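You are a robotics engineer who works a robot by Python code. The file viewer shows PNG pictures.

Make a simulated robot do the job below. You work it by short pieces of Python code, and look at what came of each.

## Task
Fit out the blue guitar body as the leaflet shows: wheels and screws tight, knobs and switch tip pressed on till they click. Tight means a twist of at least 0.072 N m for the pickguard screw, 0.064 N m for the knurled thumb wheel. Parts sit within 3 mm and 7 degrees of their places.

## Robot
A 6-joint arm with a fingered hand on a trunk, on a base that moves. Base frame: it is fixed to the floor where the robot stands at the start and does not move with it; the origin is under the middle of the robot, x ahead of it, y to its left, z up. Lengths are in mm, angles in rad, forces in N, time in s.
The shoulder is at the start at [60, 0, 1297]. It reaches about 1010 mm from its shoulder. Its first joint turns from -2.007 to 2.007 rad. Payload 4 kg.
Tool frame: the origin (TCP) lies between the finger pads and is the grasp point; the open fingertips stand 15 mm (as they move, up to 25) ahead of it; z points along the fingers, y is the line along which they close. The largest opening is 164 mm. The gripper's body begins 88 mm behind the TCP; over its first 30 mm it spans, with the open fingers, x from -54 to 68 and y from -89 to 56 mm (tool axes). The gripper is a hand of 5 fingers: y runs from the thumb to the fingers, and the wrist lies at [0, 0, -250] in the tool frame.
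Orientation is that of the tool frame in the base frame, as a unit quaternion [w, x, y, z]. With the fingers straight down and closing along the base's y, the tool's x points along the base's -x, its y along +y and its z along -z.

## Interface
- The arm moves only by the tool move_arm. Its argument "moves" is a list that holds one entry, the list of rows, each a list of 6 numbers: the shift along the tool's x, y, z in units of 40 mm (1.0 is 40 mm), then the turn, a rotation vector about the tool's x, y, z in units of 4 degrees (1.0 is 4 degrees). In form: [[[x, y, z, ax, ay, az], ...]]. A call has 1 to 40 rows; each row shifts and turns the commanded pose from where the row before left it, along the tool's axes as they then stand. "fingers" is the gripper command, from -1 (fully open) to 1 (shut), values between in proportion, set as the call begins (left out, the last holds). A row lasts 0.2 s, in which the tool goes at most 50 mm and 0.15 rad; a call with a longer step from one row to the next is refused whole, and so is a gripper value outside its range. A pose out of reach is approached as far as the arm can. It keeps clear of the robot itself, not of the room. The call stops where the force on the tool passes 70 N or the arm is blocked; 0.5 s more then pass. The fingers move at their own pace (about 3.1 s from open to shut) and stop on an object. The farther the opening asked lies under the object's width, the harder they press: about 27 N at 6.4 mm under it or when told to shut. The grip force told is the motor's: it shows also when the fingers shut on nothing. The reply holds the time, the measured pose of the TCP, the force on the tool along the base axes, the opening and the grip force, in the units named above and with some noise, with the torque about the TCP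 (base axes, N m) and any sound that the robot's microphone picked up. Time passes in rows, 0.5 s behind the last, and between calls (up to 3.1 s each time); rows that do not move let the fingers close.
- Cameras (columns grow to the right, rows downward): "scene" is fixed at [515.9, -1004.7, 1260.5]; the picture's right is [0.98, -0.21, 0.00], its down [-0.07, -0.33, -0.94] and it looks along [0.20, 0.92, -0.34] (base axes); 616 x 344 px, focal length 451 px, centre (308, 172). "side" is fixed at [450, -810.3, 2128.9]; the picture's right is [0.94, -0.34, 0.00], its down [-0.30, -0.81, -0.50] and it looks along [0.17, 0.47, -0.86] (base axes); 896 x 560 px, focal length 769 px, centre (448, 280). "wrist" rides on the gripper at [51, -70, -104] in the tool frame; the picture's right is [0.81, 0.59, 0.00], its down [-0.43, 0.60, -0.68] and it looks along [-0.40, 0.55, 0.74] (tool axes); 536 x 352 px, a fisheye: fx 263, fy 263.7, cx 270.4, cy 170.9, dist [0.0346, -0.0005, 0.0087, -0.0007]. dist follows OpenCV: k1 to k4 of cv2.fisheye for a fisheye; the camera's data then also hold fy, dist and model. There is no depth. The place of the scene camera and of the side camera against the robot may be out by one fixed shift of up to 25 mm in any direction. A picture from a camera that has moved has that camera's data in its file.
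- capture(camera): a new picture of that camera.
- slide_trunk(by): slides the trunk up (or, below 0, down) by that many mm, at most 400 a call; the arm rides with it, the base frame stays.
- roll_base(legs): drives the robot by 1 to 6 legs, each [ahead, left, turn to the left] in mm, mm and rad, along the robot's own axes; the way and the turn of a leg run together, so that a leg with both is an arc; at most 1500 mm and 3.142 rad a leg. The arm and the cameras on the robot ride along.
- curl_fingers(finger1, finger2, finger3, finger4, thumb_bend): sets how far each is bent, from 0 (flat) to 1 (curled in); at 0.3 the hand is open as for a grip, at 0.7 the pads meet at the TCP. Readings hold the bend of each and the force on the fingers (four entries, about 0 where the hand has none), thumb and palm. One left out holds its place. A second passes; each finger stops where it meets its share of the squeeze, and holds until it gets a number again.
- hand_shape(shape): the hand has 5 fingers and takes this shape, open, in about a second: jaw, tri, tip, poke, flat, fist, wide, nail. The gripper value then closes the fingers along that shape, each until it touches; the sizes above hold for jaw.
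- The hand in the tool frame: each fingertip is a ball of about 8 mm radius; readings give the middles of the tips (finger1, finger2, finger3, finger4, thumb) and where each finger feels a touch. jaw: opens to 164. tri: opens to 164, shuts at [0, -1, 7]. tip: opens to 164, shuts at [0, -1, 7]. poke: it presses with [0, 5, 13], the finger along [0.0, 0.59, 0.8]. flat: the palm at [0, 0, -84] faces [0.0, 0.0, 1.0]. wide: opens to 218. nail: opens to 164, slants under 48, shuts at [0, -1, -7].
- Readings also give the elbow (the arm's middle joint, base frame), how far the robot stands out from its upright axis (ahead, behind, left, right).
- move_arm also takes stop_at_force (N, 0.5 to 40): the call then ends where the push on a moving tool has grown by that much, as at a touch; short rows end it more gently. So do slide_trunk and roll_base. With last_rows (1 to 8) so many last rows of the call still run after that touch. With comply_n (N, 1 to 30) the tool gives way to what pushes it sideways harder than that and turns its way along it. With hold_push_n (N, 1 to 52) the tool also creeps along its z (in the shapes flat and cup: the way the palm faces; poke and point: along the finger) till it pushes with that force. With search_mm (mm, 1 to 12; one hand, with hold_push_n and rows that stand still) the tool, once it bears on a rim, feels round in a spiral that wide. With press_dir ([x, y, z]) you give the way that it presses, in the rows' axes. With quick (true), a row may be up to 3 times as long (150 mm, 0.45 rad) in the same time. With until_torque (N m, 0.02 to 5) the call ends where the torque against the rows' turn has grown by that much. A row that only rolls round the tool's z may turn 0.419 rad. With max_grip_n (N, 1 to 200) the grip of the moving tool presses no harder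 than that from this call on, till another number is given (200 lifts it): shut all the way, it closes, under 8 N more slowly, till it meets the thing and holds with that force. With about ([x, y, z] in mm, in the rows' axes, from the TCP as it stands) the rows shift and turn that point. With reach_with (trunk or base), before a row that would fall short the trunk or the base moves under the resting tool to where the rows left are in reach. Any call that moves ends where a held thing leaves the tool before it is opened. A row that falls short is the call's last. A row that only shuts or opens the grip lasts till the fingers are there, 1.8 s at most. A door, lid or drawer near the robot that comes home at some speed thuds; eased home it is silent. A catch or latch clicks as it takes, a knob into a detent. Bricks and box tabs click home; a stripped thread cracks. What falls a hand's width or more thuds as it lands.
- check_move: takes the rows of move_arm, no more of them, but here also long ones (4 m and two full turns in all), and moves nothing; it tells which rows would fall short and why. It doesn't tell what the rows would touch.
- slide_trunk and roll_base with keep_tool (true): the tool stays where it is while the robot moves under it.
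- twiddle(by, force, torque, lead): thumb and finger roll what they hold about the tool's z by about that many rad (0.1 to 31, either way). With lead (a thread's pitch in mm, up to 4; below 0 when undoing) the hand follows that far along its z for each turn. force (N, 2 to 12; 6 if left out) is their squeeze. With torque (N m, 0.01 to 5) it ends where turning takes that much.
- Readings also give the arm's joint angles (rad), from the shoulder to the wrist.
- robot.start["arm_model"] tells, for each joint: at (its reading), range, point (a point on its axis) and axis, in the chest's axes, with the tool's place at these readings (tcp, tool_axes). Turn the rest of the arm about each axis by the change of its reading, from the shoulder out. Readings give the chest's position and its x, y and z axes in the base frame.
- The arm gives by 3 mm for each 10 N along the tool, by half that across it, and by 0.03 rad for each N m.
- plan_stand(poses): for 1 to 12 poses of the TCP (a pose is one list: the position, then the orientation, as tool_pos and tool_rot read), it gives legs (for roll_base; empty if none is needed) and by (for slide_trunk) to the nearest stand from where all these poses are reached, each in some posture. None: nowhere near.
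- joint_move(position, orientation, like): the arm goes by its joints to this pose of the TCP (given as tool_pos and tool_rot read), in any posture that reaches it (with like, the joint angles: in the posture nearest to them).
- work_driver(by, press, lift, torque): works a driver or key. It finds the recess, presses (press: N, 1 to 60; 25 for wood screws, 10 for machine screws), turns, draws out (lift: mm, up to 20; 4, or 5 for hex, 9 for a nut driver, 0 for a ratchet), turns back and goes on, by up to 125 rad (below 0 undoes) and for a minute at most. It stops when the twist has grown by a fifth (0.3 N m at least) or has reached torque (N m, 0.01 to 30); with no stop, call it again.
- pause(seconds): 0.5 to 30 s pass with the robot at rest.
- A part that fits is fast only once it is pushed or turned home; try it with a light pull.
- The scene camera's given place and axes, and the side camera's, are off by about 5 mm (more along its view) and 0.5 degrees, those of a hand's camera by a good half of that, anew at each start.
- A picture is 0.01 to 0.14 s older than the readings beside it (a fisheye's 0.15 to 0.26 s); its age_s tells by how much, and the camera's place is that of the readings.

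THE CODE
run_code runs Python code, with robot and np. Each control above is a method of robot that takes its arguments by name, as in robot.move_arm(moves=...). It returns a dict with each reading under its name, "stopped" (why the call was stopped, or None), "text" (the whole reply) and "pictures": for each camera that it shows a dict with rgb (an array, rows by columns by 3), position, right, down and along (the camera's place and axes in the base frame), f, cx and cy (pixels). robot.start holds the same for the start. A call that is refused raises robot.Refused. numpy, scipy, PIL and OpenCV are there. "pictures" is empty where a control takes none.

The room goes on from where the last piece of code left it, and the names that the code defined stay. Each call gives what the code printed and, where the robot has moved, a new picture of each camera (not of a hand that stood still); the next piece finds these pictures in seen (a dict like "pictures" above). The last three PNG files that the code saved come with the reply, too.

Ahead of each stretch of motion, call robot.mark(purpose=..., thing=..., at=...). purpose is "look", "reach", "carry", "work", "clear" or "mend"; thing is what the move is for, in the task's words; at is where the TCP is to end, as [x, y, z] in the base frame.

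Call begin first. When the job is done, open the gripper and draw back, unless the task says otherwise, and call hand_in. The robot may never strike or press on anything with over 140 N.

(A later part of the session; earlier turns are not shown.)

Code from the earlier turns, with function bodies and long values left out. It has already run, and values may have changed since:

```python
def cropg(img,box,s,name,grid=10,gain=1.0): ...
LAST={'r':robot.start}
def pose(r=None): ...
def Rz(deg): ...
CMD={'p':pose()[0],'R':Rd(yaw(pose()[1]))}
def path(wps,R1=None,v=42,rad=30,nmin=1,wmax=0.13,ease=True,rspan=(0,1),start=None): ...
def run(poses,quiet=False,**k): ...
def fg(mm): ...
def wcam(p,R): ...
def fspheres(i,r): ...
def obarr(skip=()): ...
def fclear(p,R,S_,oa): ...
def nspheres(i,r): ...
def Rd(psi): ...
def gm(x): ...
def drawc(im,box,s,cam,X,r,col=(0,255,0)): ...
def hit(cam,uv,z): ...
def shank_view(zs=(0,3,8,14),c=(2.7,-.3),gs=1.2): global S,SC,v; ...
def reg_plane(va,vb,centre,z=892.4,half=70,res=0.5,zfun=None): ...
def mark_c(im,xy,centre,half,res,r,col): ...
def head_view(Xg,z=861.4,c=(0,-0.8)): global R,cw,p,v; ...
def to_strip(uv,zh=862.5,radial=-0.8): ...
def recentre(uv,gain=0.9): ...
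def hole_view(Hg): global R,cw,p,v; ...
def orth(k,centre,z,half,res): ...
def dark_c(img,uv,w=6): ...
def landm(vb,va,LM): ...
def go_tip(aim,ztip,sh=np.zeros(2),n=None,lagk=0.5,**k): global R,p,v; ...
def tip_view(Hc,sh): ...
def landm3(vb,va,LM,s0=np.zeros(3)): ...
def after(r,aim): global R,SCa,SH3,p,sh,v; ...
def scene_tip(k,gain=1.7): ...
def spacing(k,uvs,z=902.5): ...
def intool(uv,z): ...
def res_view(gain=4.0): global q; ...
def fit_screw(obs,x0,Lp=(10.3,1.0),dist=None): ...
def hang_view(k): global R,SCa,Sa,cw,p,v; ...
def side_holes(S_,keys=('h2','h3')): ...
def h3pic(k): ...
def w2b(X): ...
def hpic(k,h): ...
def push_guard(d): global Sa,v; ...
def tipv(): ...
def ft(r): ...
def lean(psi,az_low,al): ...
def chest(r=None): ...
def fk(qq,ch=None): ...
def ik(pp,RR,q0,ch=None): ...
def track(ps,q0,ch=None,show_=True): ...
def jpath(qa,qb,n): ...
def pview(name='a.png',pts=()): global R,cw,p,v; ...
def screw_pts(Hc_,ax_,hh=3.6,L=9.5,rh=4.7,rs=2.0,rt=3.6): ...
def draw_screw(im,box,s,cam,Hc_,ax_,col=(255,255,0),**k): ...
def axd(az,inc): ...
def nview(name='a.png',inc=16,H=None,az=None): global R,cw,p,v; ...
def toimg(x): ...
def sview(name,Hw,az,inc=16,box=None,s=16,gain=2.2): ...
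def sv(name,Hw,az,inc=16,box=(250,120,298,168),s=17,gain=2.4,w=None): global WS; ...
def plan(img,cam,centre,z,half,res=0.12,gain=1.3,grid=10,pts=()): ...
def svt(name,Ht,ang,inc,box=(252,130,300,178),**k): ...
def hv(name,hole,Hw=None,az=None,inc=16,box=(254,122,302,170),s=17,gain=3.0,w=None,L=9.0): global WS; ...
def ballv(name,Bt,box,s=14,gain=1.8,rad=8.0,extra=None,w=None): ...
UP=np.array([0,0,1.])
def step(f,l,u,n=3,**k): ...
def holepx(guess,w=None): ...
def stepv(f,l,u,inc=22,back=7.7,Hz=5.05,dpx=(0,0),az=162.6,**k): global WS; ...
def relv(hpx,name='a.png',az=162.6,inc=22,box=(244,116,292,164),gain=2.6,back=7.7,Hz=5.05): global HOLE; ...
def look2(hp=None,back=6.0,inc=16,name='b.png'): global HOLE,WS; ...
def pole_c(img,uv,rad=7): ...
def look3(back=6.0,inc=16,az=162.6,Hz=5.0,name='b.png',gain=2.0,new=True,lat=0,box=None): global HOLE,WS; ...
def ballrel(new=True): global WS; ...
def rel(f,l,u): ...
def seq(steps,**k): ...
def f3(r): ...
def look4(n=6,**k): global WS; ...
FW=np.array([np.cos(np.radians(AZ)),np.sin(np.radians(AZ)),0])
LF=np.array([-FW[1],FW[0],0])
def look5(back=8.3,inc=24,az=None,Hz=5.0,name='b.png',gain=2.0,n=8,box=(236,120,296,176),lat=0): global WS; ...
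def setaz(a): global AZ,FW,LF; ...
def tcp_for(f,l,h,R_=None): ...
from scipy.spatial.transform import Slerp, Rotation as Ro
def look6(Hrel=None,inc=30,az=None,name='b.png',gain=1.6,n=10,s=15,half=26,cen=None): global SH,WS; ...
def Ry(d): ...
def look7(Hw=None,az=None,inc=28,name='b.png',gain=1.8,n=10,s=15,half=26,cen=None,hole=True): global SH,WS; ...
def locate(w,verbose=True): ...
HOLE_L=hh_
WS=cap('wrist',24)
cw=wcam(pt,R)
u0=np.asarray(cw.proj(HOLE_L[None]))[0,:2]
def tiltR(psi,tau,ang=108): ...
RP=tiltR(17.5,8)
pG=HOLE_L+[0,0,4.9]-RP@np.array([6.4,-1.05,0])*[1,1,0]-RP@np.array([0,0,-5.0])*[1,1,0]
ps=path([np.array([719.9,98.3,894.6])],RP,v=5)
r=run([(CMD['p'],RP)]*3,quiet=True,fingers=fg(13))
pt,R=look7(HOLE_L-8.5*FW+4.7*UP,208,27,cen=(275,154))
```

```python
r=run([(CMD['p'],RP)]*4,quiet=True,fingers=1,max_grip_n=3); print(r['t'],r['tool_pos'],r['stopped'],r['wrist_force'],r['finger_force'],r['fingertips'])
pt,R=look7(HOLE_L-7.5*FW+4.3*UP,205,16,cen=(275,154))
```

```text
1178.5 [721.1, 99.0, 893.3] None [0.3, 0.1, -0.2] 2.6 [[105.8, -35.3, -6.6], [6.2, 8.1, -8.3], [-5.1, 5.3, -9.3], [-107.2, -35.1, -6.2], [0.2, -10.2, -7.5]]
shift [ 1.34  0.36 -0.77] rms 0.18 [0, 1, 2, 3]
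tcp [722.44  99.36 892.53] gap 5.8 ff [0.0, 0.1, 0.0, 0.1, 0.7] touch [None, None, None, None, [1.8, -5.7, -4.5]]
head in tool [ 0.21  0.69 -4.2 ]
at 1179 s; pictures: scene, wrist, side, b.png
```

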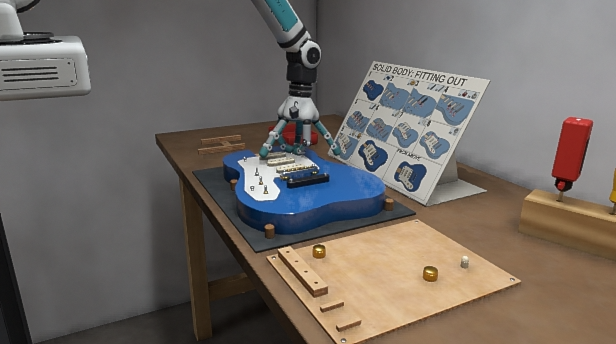

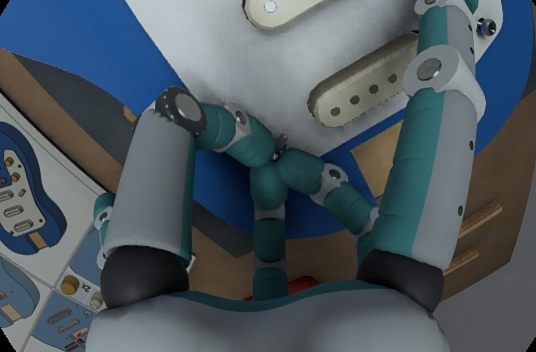

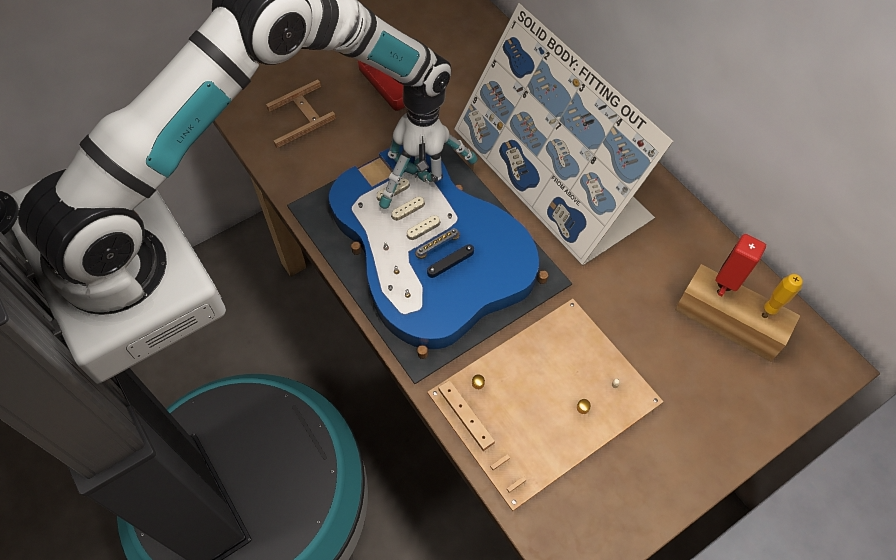

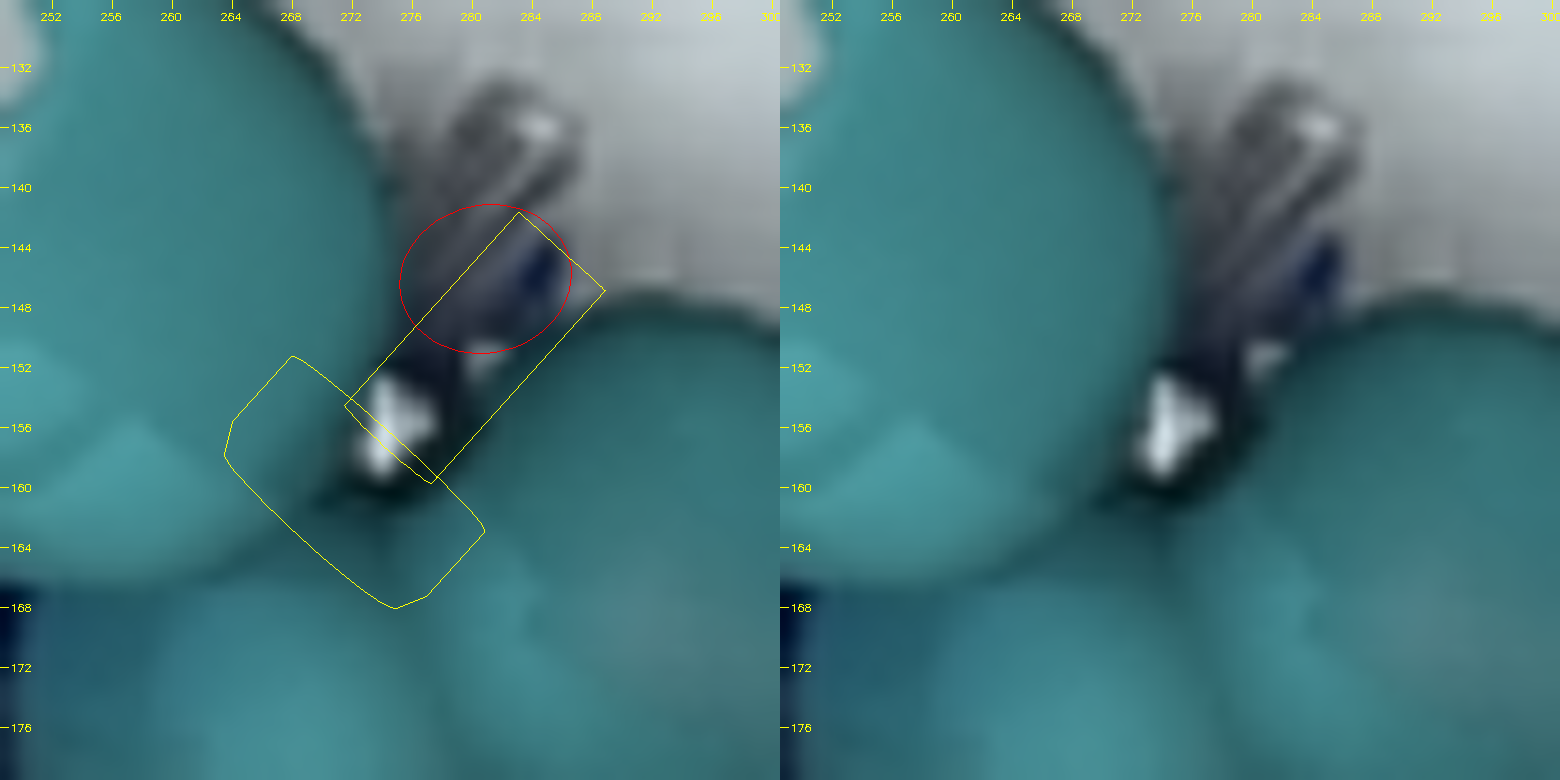

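```python
pt,R=locate(WS); cw=wcam(pt,R)
Tp=hit(cw,(283.3,135.6),892.4+1.9); Hc=hit(cw,(273.6,155.8),892.4+4.4); d=Tp-Hc
azs=np.degrees(np.arctan2(d[1],d[0]))%360
print('tip',Tp,'head',Hc,'az',azs,'len',np.linalg.norm(d),'head-hole',Hc-HOLE_L,'head in tool',R.T@(Hc-pt))
setaz(240)
H2=HOLE_L-9.3*FW; dang=240-azs; Q=Rz(dang); print(Q)
p2=H2+Q@(pt-Hc)*[1,1,0]; p2[2]=pt[2]+0.3
print('true now',pt,'want',p2,'turn',dang,'CMD',CMD['p'])
R2=Q@RP
print([np.round(p2+R2@np.array(t),1) for t in LAST['r']['fingertips']])
```

```text
shift [ 1.34  0.36 -0.77] rms 0.18 [0, 1, 2, 3]
tip [712.75  90.19 894.3 ] head [720.81  98.15 896.8 ] az 224.66232506049462 len 11.598354076398145 head-hole [4.92 1.41 4.4 ] head in tool [ 2.47 -0.81 -3.94]
[[ 0.96 -0.26  0.  ]
 [ 0.26  0.96  0.  ]
 [ 0.    0.    1.  ]]
true now [722.44  99.36 892.53] want [721.8  106.4  892.83] turn 15.337674939505376 CMD [719.9  98.3 894.6]
[array([653.3,  20.9, 914.9]), array([712.9, 110.8, 901.5]), array([724. , 114.6, 901.1]), array([830.9, 135. , 886.3]), array([727.8,  98.6, 900.7])]
at 1179 s; pictures: none, as the robot has not moved
```

```python
robot.mark(purpose="mend", thing="pickguard screw 4, drawn back so its tip drops in the hole", at=[722,106,893])
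RP=R2
tg=CMD['p']+(p2-pt)+[0,0.3,-0.2]
ps=path([tg],RP,v=1.6,wmax=0.06)
r=run(ps+[ps[-1]],quiet=True); print(len(ps),r['t'],r['tool_pos'],r['stopped'],r['wrist_force'],r['finger_force'],r['fingertips'])
pt,R=look7(H2+4.4*UP,240,18,cen=(277,146)); print('want',p2)
```

```text
7 1180.4 [719.7, 108.4, 892.9] None [1.6, 0.0, 0.1] 2.9 [[101.8, -33.2, -1.7], [6.2, 8.1, -8.3], [-5.1, 5.3, -9.3], [-101.8, -32.9, -1.8], [0.2, -10.2, -7.5]]
shift [ 1.13 -0.52 -0.72] rms 0.29 [0, 1, 2, 3]
tcp [720.83 107.88 892.18] gap 5.8 ff [0.0, 0.0, 0.0, 0.0, 0.7] touch [None, None, None, None, [2.0, -5.5, -4.3]]
head in tool [ 2.5  -2.61 -4.22]
want [721.8  106.4  892.83]
at 1180 s; pictures: scene, wrist, side, b.png
```

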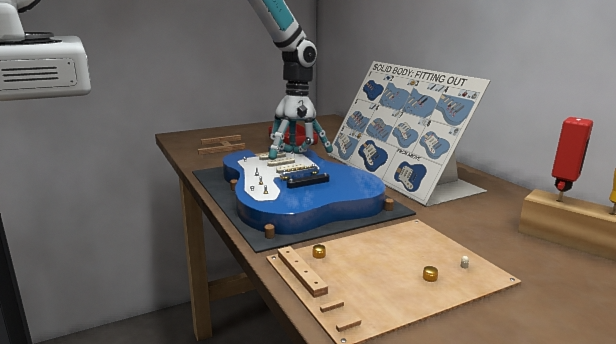

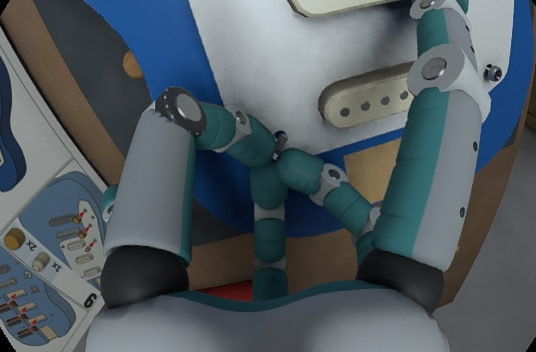

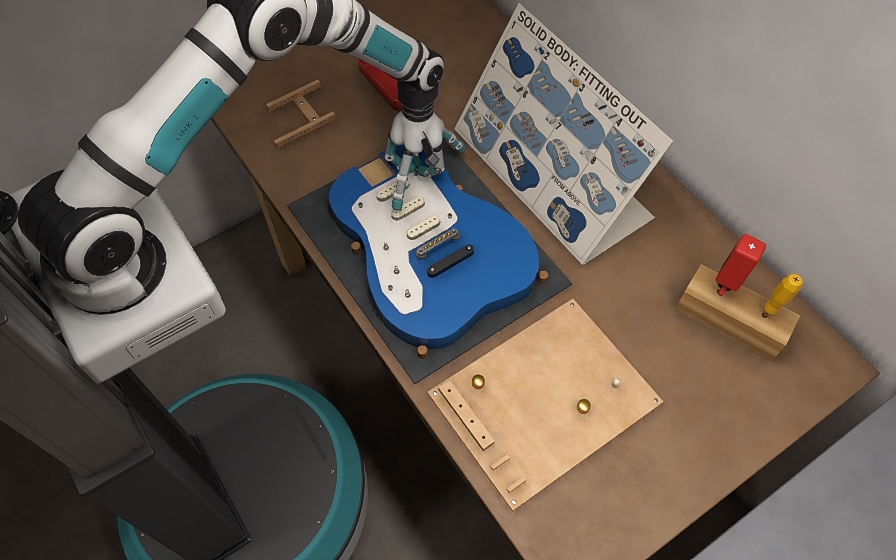

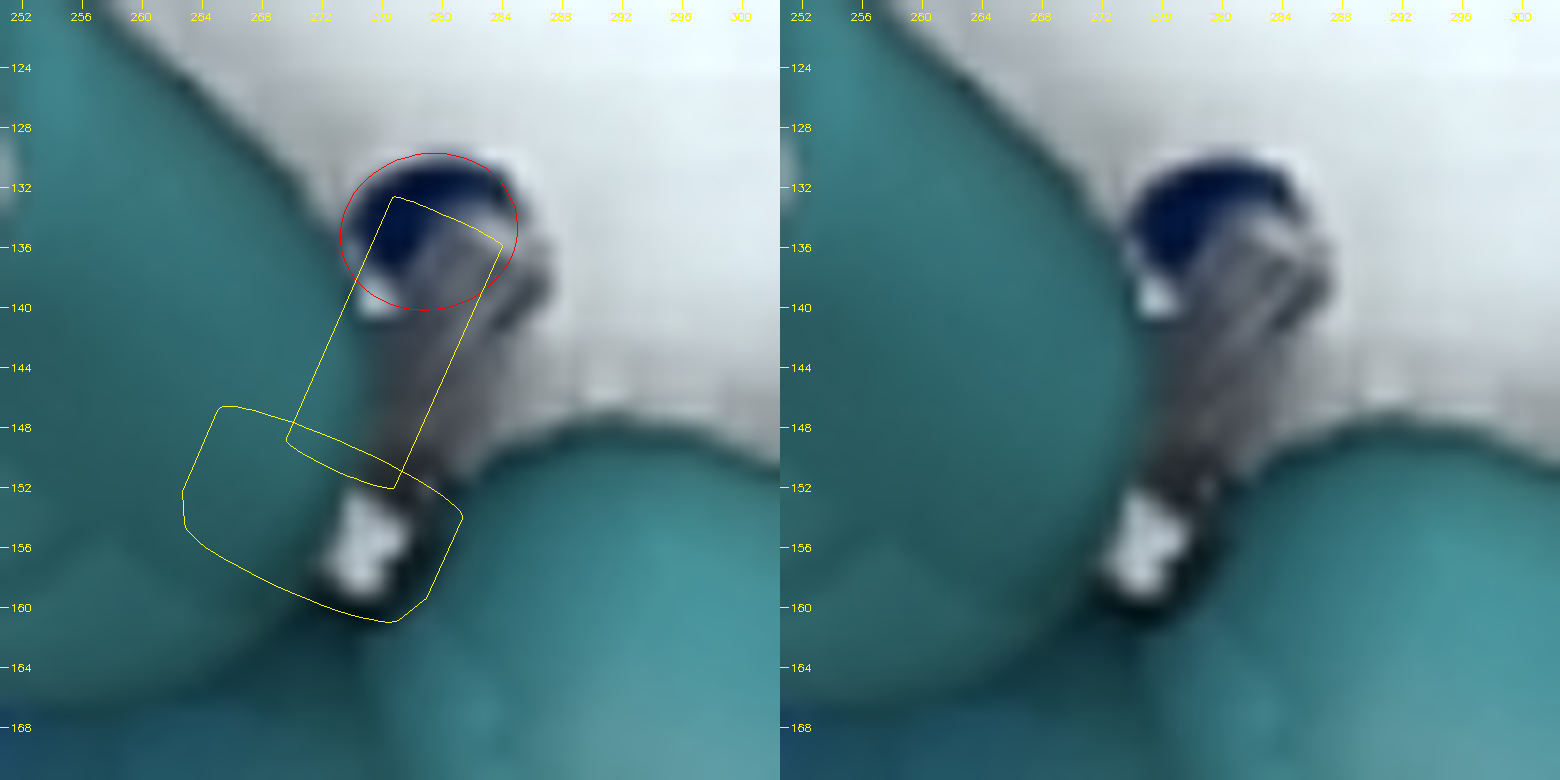

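```python
pt,R=locate(WS); cw=wcam(pt,R)
Tp=hit(cw,(283.3,135.8),892.4+1.6); print('tip-hole',Tp-HOLE_L,(Tp-HOLE_L)@FW,(Tp-HOLE_L)@LF)
d=(HOLE_L+1.3*FW-Tp)*[1,1,0]; print(d)
ps=path([CMD['p']+d*0.9+[0,0,0.3]],RP,v=0.8)
r=run(ps+[ps[-1]],quiet=True); print(len(ps),r['t'],r['tool_pos'],r['stopped'],r['wrist_force'],r['finger_force'],r['fingertips'])
pt,R=look7(None,cen=(277,146)); cw=wcam(pt,R)
Tp=hit(cw,(283.3,135.8),892.4+1.6); print('tip-hole',(Tp-HOLE_L)@FW,(Tp-HOLE_L)@LF)
```

```text
shift [ 1.13 -0.52 -0.72] rms 0.29 [0, 1, 2, 3]
tip-hole [-1.95 -0.2   1.6 ] 1.1480122919064992 -1.5911874234734749
[ 1.3  -0.93 -0.  ]
4 1181.4 [719.4, 105.2, 892.7] None [0.3, 0.1, 0.2] 3.1 [[101.8, -33.2, -1.7], [6.2, 8.1, -8.3], [-5.1, 5.3, -9.3], [-101.8, -32.9, -1.8], [0.2, -10.2, -7.5]]
shift [ 2.21  0.23 -0.18] rms 0.09 [0, 1, 2, 3]
tcp [721.61 105.43 892.52] gap 5.8 ff [0.0, 0.0, 0.0, 0.0, 0.7] touch [None, None, None, None, [2.0, -6.1, -3.9]]
tip-hole 2.731786075356003 0.1871738119513466
at 1181 s; pictures: scene, wrist, side, b.png
```

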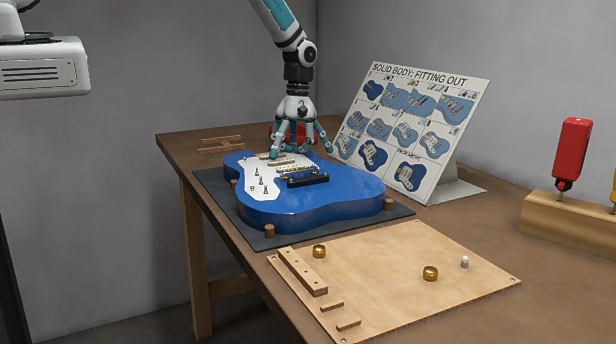

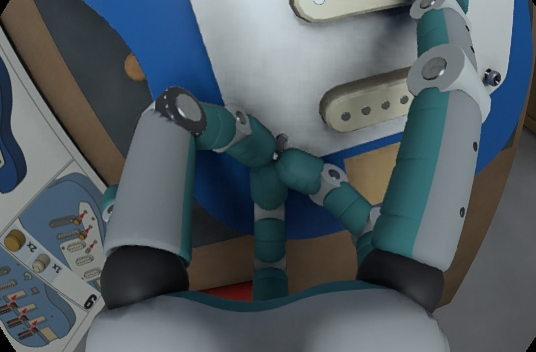

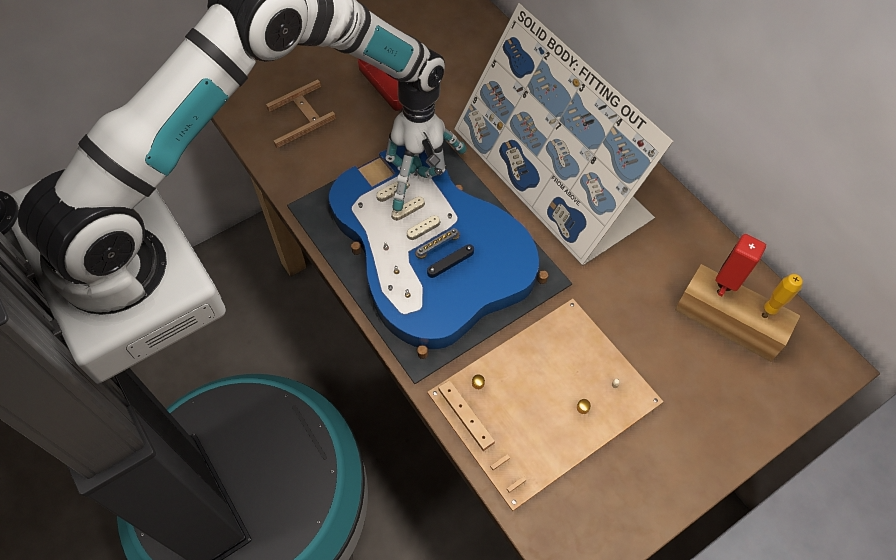

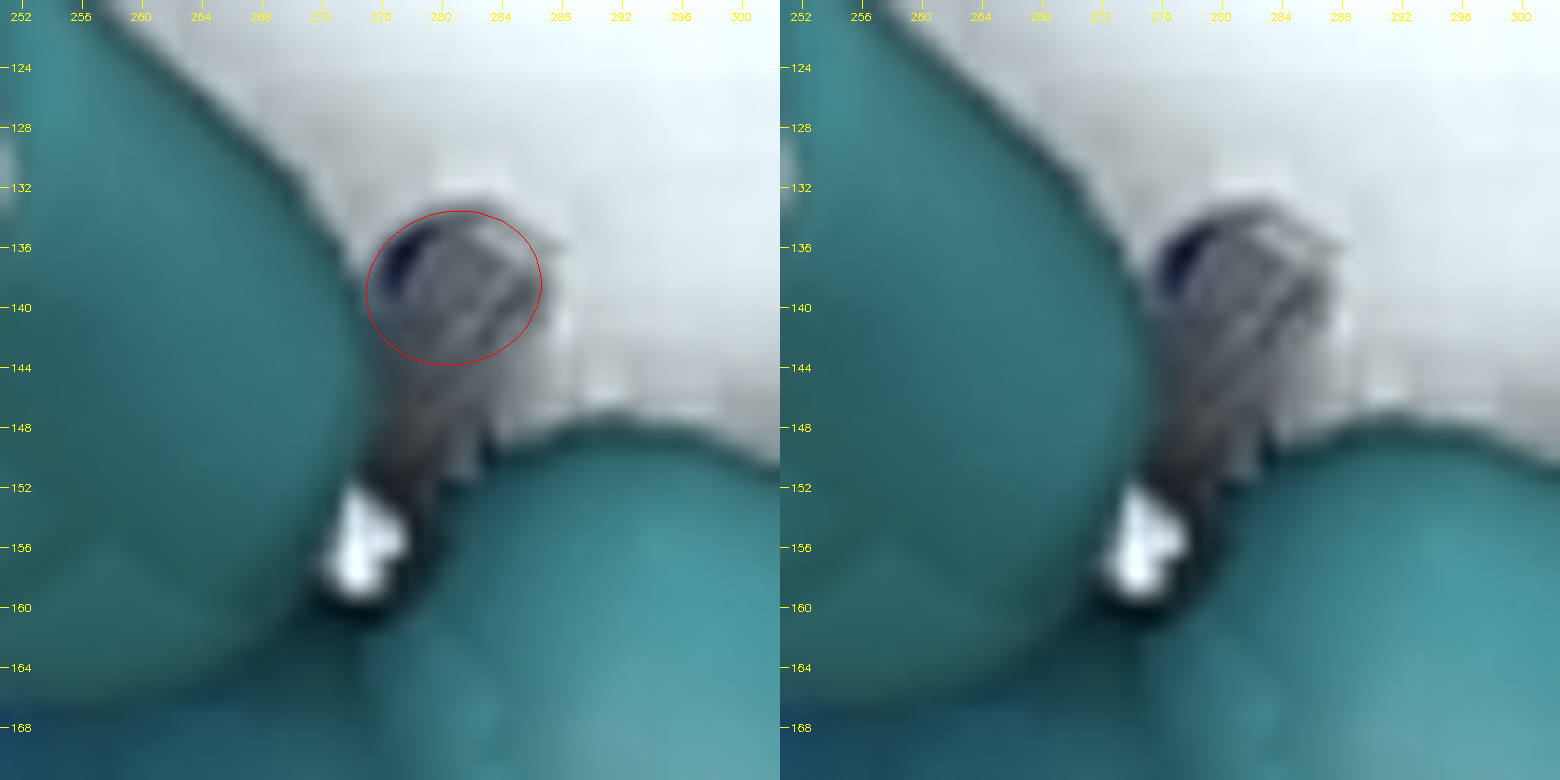

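```python
r=seq([(-0.45,0,0.05)]*3+[(0,0,0)])
pt,R=look7(None,cen=(277,146)); cw=wcam(pt,R)
Tp=hit(cw,(283.3,135.8),892.4+1.6); print('tip-hole',(Tp-HOLE_L)@FW,(Tp-HOLE_L)@LF)
```

```text
1182.3 [721.1, 107.4, 894.3] F [-0.6, -1.0, -0.5] ff [0.0, 0.1, 0.1, 0.1, 0.6, 0.0] tip [-101.8, -32.9, -1.8] touch [None, None, None, None, [1.4, -6.7, -4.2]] None
shift [ 1.39 -0.9  -0.56] rms 0.16 [0, 1, 2, 3]
tcp [722.49 106.5  893.74] gap 5.8 ff [0.0, 0.1, 0.1, 0.1, 0.6] touch [None, None, None, None, [1.4, -6.7, -4.2]]
tip-hole 0.8435228993498742 -0.037626361075793494
at 1182 s; pictures: scene, wrist, side, b.png
```

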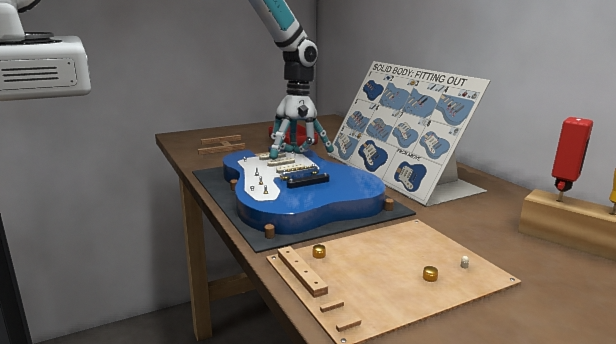

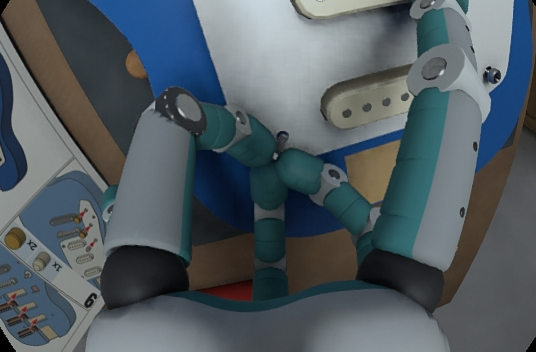

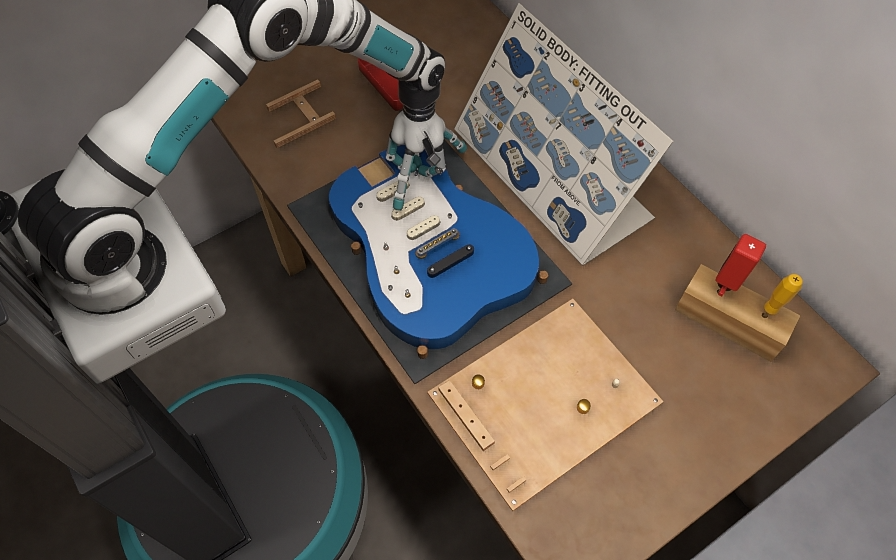

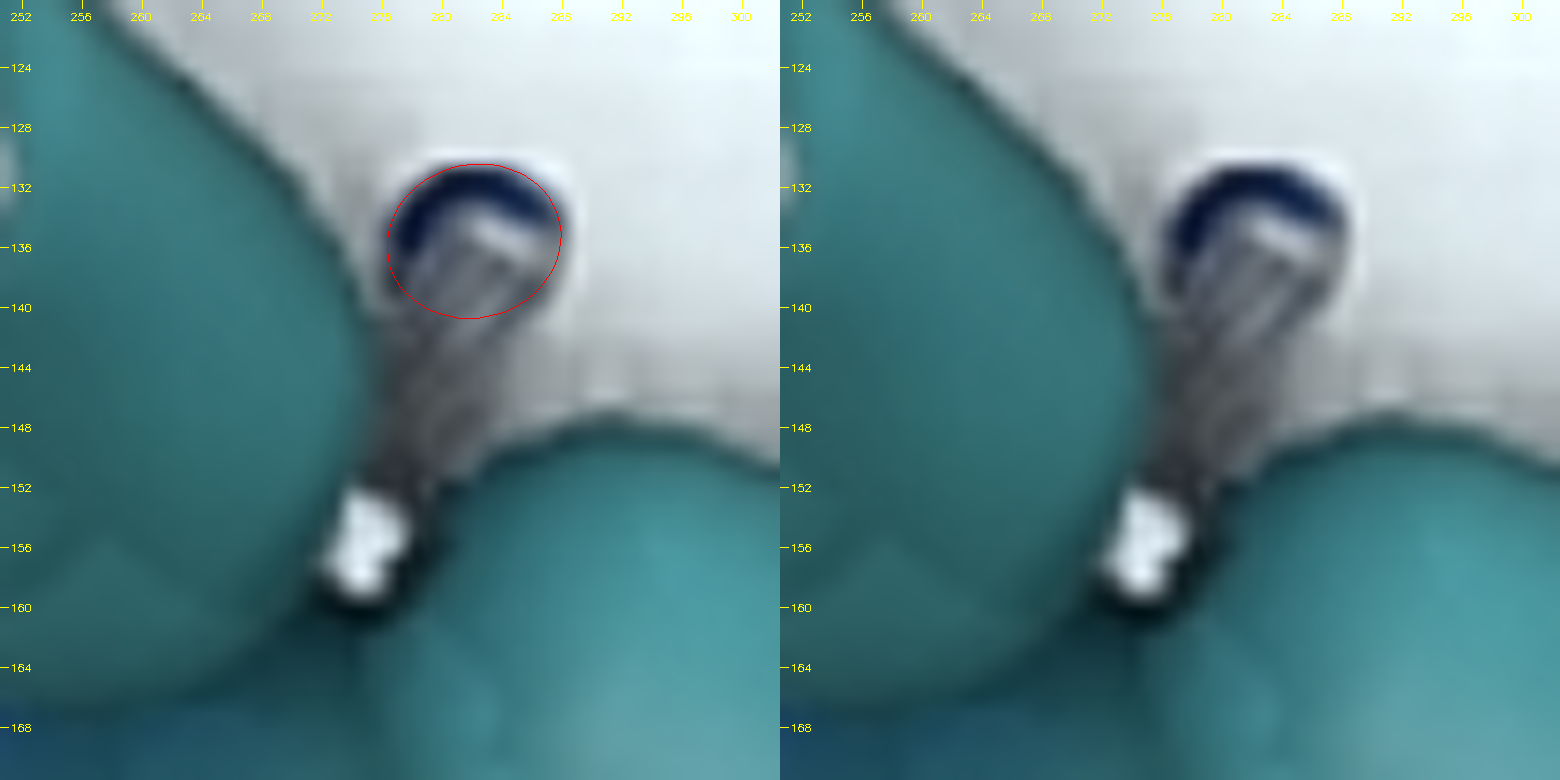

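```python
r=run([(CMD['p']+[0,0,-0.8],RP)]*3,quiet=True,fingers=fg(14)); print(r['t'],r['tool_pos'],r['stopped'],r['wrist_force'],r['fingertips'])
pt,R=look7(HOLE_L-9*FW+4.6*UP,240,25,cen=(275,146))
```

```text
1183.9 [721.4, 106.6, 893.5] None [0.0, -0.5, 0.9] [[101.8, -33.2, -1.7], [8.5, 10.5, -7.4], [-7.8, 8.0, -9.4], [-101.8, -32.9, -1.8], [0.2, -13.8, -7.7]]
shift [ 1.41  0.1  -0.39] rms 0.16 [0, 1, 2]
tcp [722.81 106.7  893.11] gap 12.4 ff [0.2, 0.0, 0.1, 0.0, 0.0] touch None
head in tool [ 3.68 -0.64 -3.41]
at 1184 s; pictures: scene, wrist, side, b.png
```

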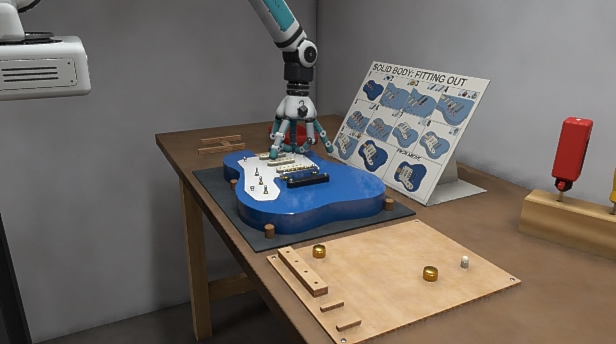

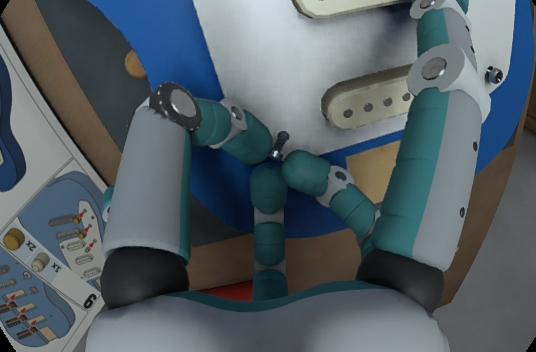

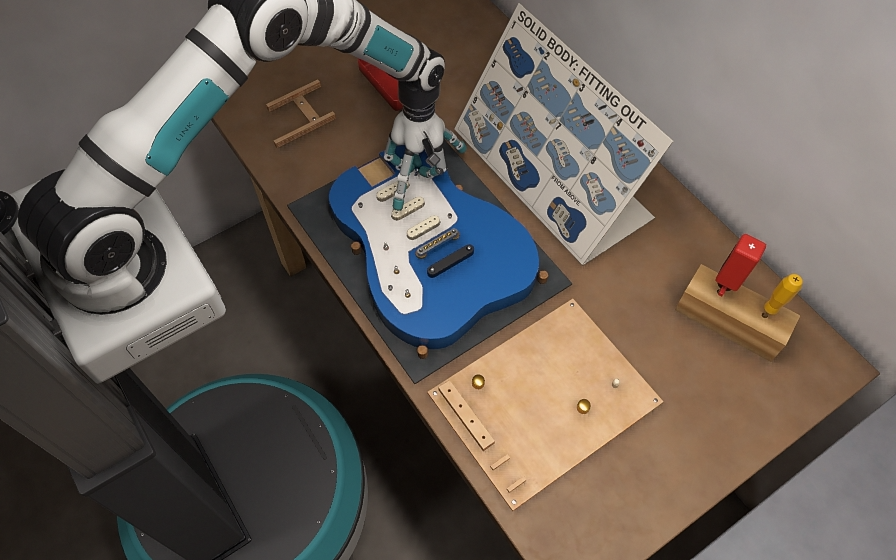

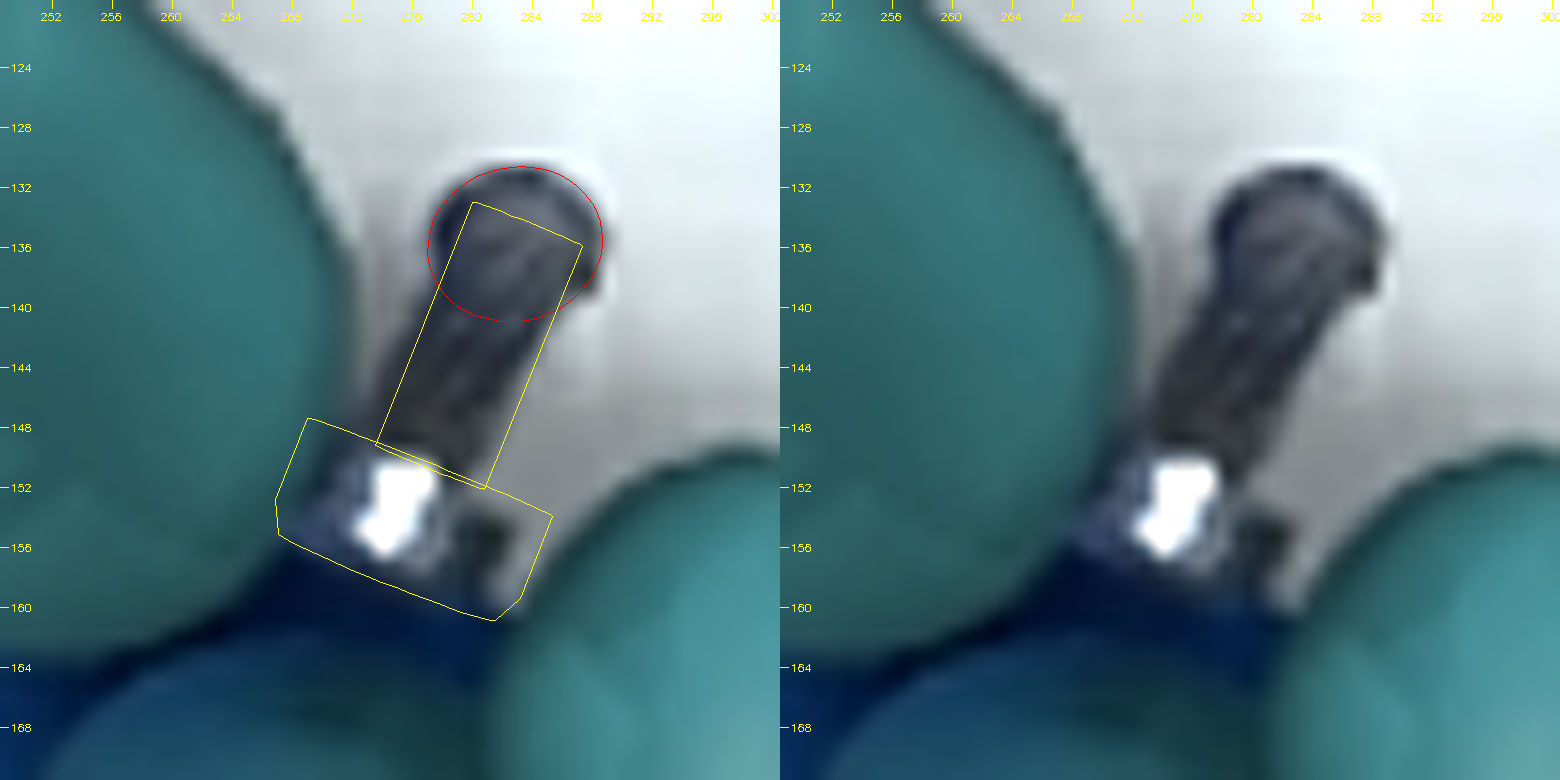

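```python
pt,R=locate(WS); cw=wcam(pt,R)
hh_=hit(cw,(283.1,135.7),892.4); Hc=hit(cw,(275.0,153.6),892.4+4.5); d=hh_-Hc
print('hole',hh_,HOLE_L,'head',Hc,np.degrees(np.arctan2(d[1],d[0]))%360,np.hypot(d[0],d[1]))
oa=obarr(['body'])
for azh in (236,239,242,245):
  for tau in (10,12,14):
    R_=tiltR(azh-270,tau,180); f=np.array([np.cos(np.radians(azh)),np.sin(np.radians(azh)),0])
    p_=hh_-7.7*f+7.7*UP-R_@np.array([0,0,-7.9])
    print(azh,tau,np.round(p_,1),'thumb',fclear(p_,R_,nspheres(4,14.5),oa),fclear(p_,R_,nspheres(4,9),oa),'spare',min(fclear(p_,R_,np.vstack([fspheres(i,r_) for r_ in (117,110,103,97)]),oa) for i in (0,3)),
      [np.round(p_+R_@np.array(t),0) for t in ([94,-31,3],[-94,-29,3])])
```

```text
shift [ 1.41  0.1  -0.39] rms 0.16 [0, 1, 2]
hole [715.75  96.7  892.4 ] [715.89  96.75 892.4 ] head [720.72 104.17 896.9 ] 236.32257849574953 8.970246580672336
236 10 [719.3 102.  892.3] thumb (-1.9, 'pk1') (-1.2, 'pk1') spare (39.2, 'pk1') [array([624., 129., 895.]), array([781.,  25., 894.])]
236 12 [719.1 101.7 892.4] thumb (-1.2, 'pk1') (-0.4, 'pk1') spare (39.3, 'pk1') [array([624., 129., 896.]), array([781.,  25., 895.])]
236 14 [719.  101.5 892.4] thumb (-0.4, 'pk1') (0.4, 'pk1') spare (39.4, 'pk1') [array([624., 129., 897.]), array([781.,  25., 897.])]
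239 10 [719.  102.1 892.3] thumb (-1.1, 'pk1') (-0.5, 'pk1') spare (35.1, 'pk1') [array([622., 124., 895.]), array([785.,  29., 894.])]
239 12 [718.9 101.9 892.4] thumb (-0.4, 'pk1') (0.2, 'pk1') spare (35.2, 'pk1') [array([622., 124., 896.]), array([785.,  29., 895.])]
239 14 [718.7 101.7 892.4] thumb (0.3, 'pk1') (1.0, 'pk1') spare (35.3, 'pk1') [array([622., 124., 897.]), array([784.,  29., 897.])]
242 10 [718.7 102.3 892.3] thumb (-0.2, 'pk1') (0.4, 'pk1') spare (30.9, 'pk1') [array([621., 119., 895.]), array([788.,  32., 894.])]
242 12 [718.6 102.1 892.4] thumb (0.4, 'pk1') (1.0, 'pk1') spare (31.0, 'pk1') [array([621., 119., 896.]), array([788.,  32., 895.])]
242 14 [718.5 101.8 892.4] thumb (1.0, 'pk1') (1.7, 'pk1') spare (31.1, 'pk1') [array([621., 119., 897.]), array([788.,  32., 897.])]
245 10 [718.4 102.4 892.3] thumb (0.7, 'pk1') (1.2, 'pk1') spare (26.5, 'pk1') [array([620., 114., 895.]), array([791.,  36., 894.])]
245 12 [718.3 102.2 892.4] thumb (1.3, 'pk1') (1.8, 'pk1') spare (26.6, 'pk1') [array([620., 114., 896.]), array([791.,  36., 895.])]
245 14 [718.2 102.  892.4] thumb (1.9, 'pk1') (2.5, 'pk1') spare (26.8, 'pk1') [array([620., 114., 897.]), array([791.,  36., 897.])]
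at 1184 s; pictures: none, as the robot has not moved
```

```python
HOLE_L=(HOLE_L+hh_)/2
setaz(239.5); RB=tiltR(243-270,13,180)
pB=HOLE_L-7.9*FW+7.7*UP-RB@np.array([0,0,-7.9]); print(pB)
robot.mark(purpose="mend", thing="pickguard screw 4, pinch with the thumb over its shank", at=[float(x) for x in np.round(pB)])
p0=CMD['p'].copy(); OFF=np.array([1.2,0.6,-1.0])
ps=path([p0+[0,0,21],pB-OFF+[0,0,22],pB-OFF+[0,0,10]],RB,v=6,rad=5,rspan=(0.27,0.8))
oa2=obarr([])
worst=min((min(fclear(q_,R_,np.vstack([fspheres(i,r_) for r_ in (117,107)]),oa2) for i in (0,3)),k) for k,(q_,R_) in enumerate(ps)); print(len(ps),worst)
worst=min((min(fclear(q_,R_,nspheres(i,14.5),oa) for i in (4,1,2)),k) for k,(q_,R_) in enumerate(ps)); print(worst)
r=run(ps+[ps[-1]],quiet=True); RP=RB; print(r['t'],r['tool_pos'],r['stopped'],r['wrist_force'],r['fingertips'])
pt,R=look7(Hc,236.3,25,cen=(272,142))
```

```text
[719.02 101.95 892.4 ]
18 ((1.8, 'pk2'), 0)
((8.6, 'pk1'), 17)
1187.8 [717.7, 102.5, 901.9] None [0.2, 0.0, -0.4] [[110.4, -36.6, -8.3], [9.0, 12.4, -7.7], [-9.0, 11.2, -8.2], [-113.0, -36.5, -10.4], [0.2, -15.4, -6.6]]
shift [ 1.93 -0.93  0.06] rms 0.05 [0, 1, 2, 3]
tcp [719.63 101.57 901.96] gap 13.9 ff [0.0, 0.0, 0.0, 0.0, 0.1] touch None
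head in tool [0.18 3.87 4.3 ]
at 1188 s; pictures: scene, wrist, side, b.png
```

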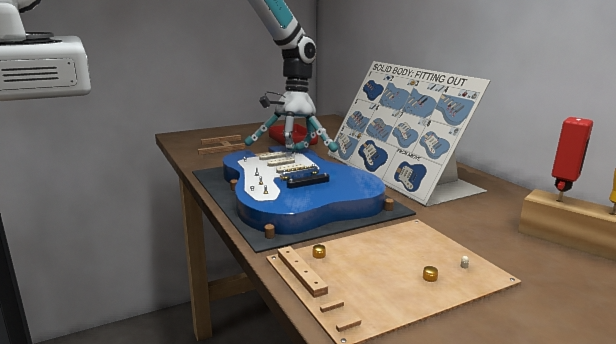

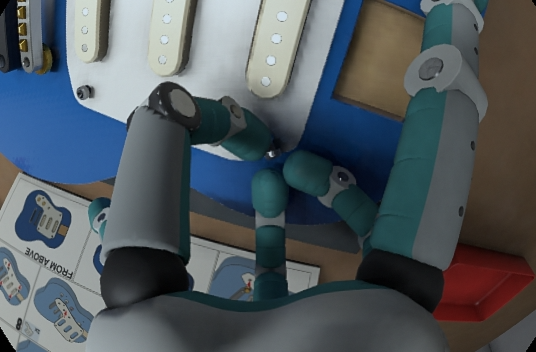

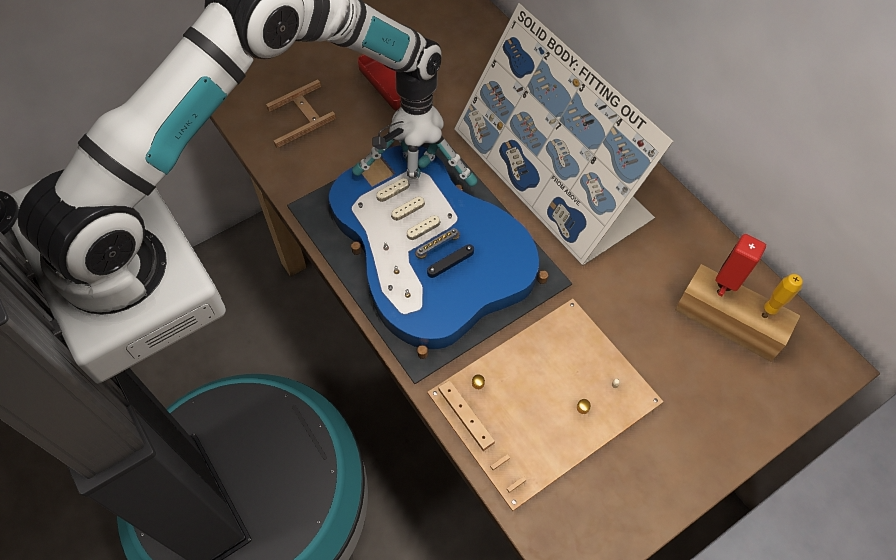

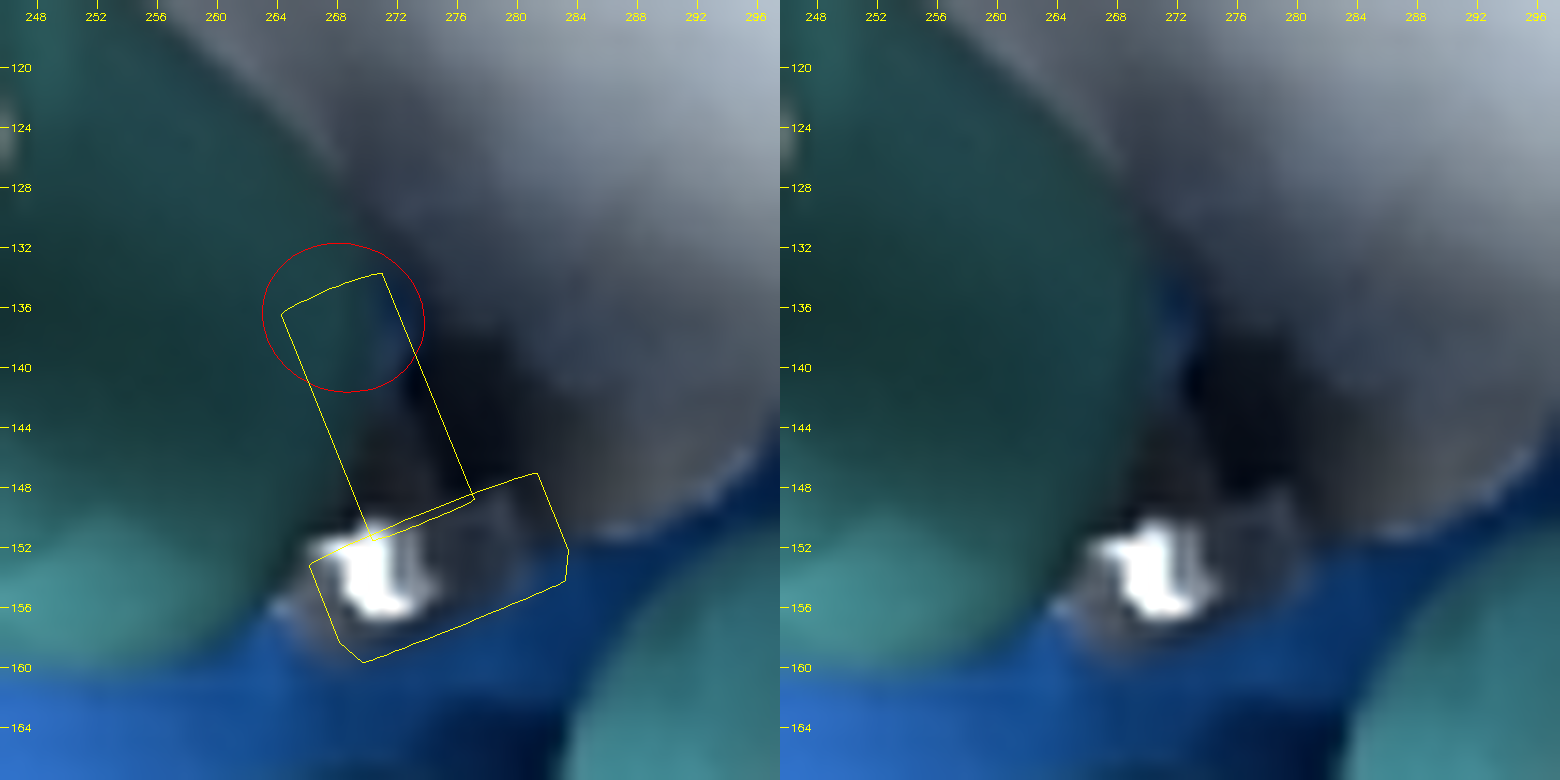

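```python
cw=wcam(pt,R); Hc2=hit(cw,(272.7,154.0),896.9); dH=(Hc2-Hc); print(dH)
pB2=pB+dH; HOLE_B=HOLE_L+dH*0.7
print('want',pB2,'now',pt,'CMD',CMD['p'],'head in tool at goal',RB.T@(Hc2-pB2))
tg=CMD['p']+(pB2-pt)
ps=path([tg],RB,v=2.5)
r=run(ps+[ps[-1]],quiet=True); print(r['t'],r['tool_pos'],r['stopped'],r['wrist_force'],r['fingertips'])
pt,R=look7(Hc2,236.3,25,cen=(272,156),gain=2.4)
```

```text
[ 0.95 -0.97  0.  ]
want [719.98 100.98 892.4 ] now [719.63 101.57 901.96] CMD [717.82 101.35 903.4 ] head in tool at goal [-0.51  1.67 -5.  ]
1189.5 [718.3, 102.0, 892.8] None [-0.1, 1.4, 2.4] [[110.4, -36.6, -8.3], [9.0, 12.4, -7.7], [-9.0, 12.1, -7.8], [-113.0, -36.5, -10.4], [0.2, -15.4, -6.6]]
shift [ 2.67 -0.4  -0.07] rms 0.13 [0, 1, 2, 3]
tcp [720.97 101.6  892.73] gap 14.0 ff [0.0, 1.3, 1.1, 0.0, 0.0] touch [None, [7.9, 6.7, -0.9], [-7.1, 17.4, -0.5], None, None]
head in tool [ 0.1   0.78 -4.46]
at 1190 s; pictures: scene, wrist, side, b.png
```

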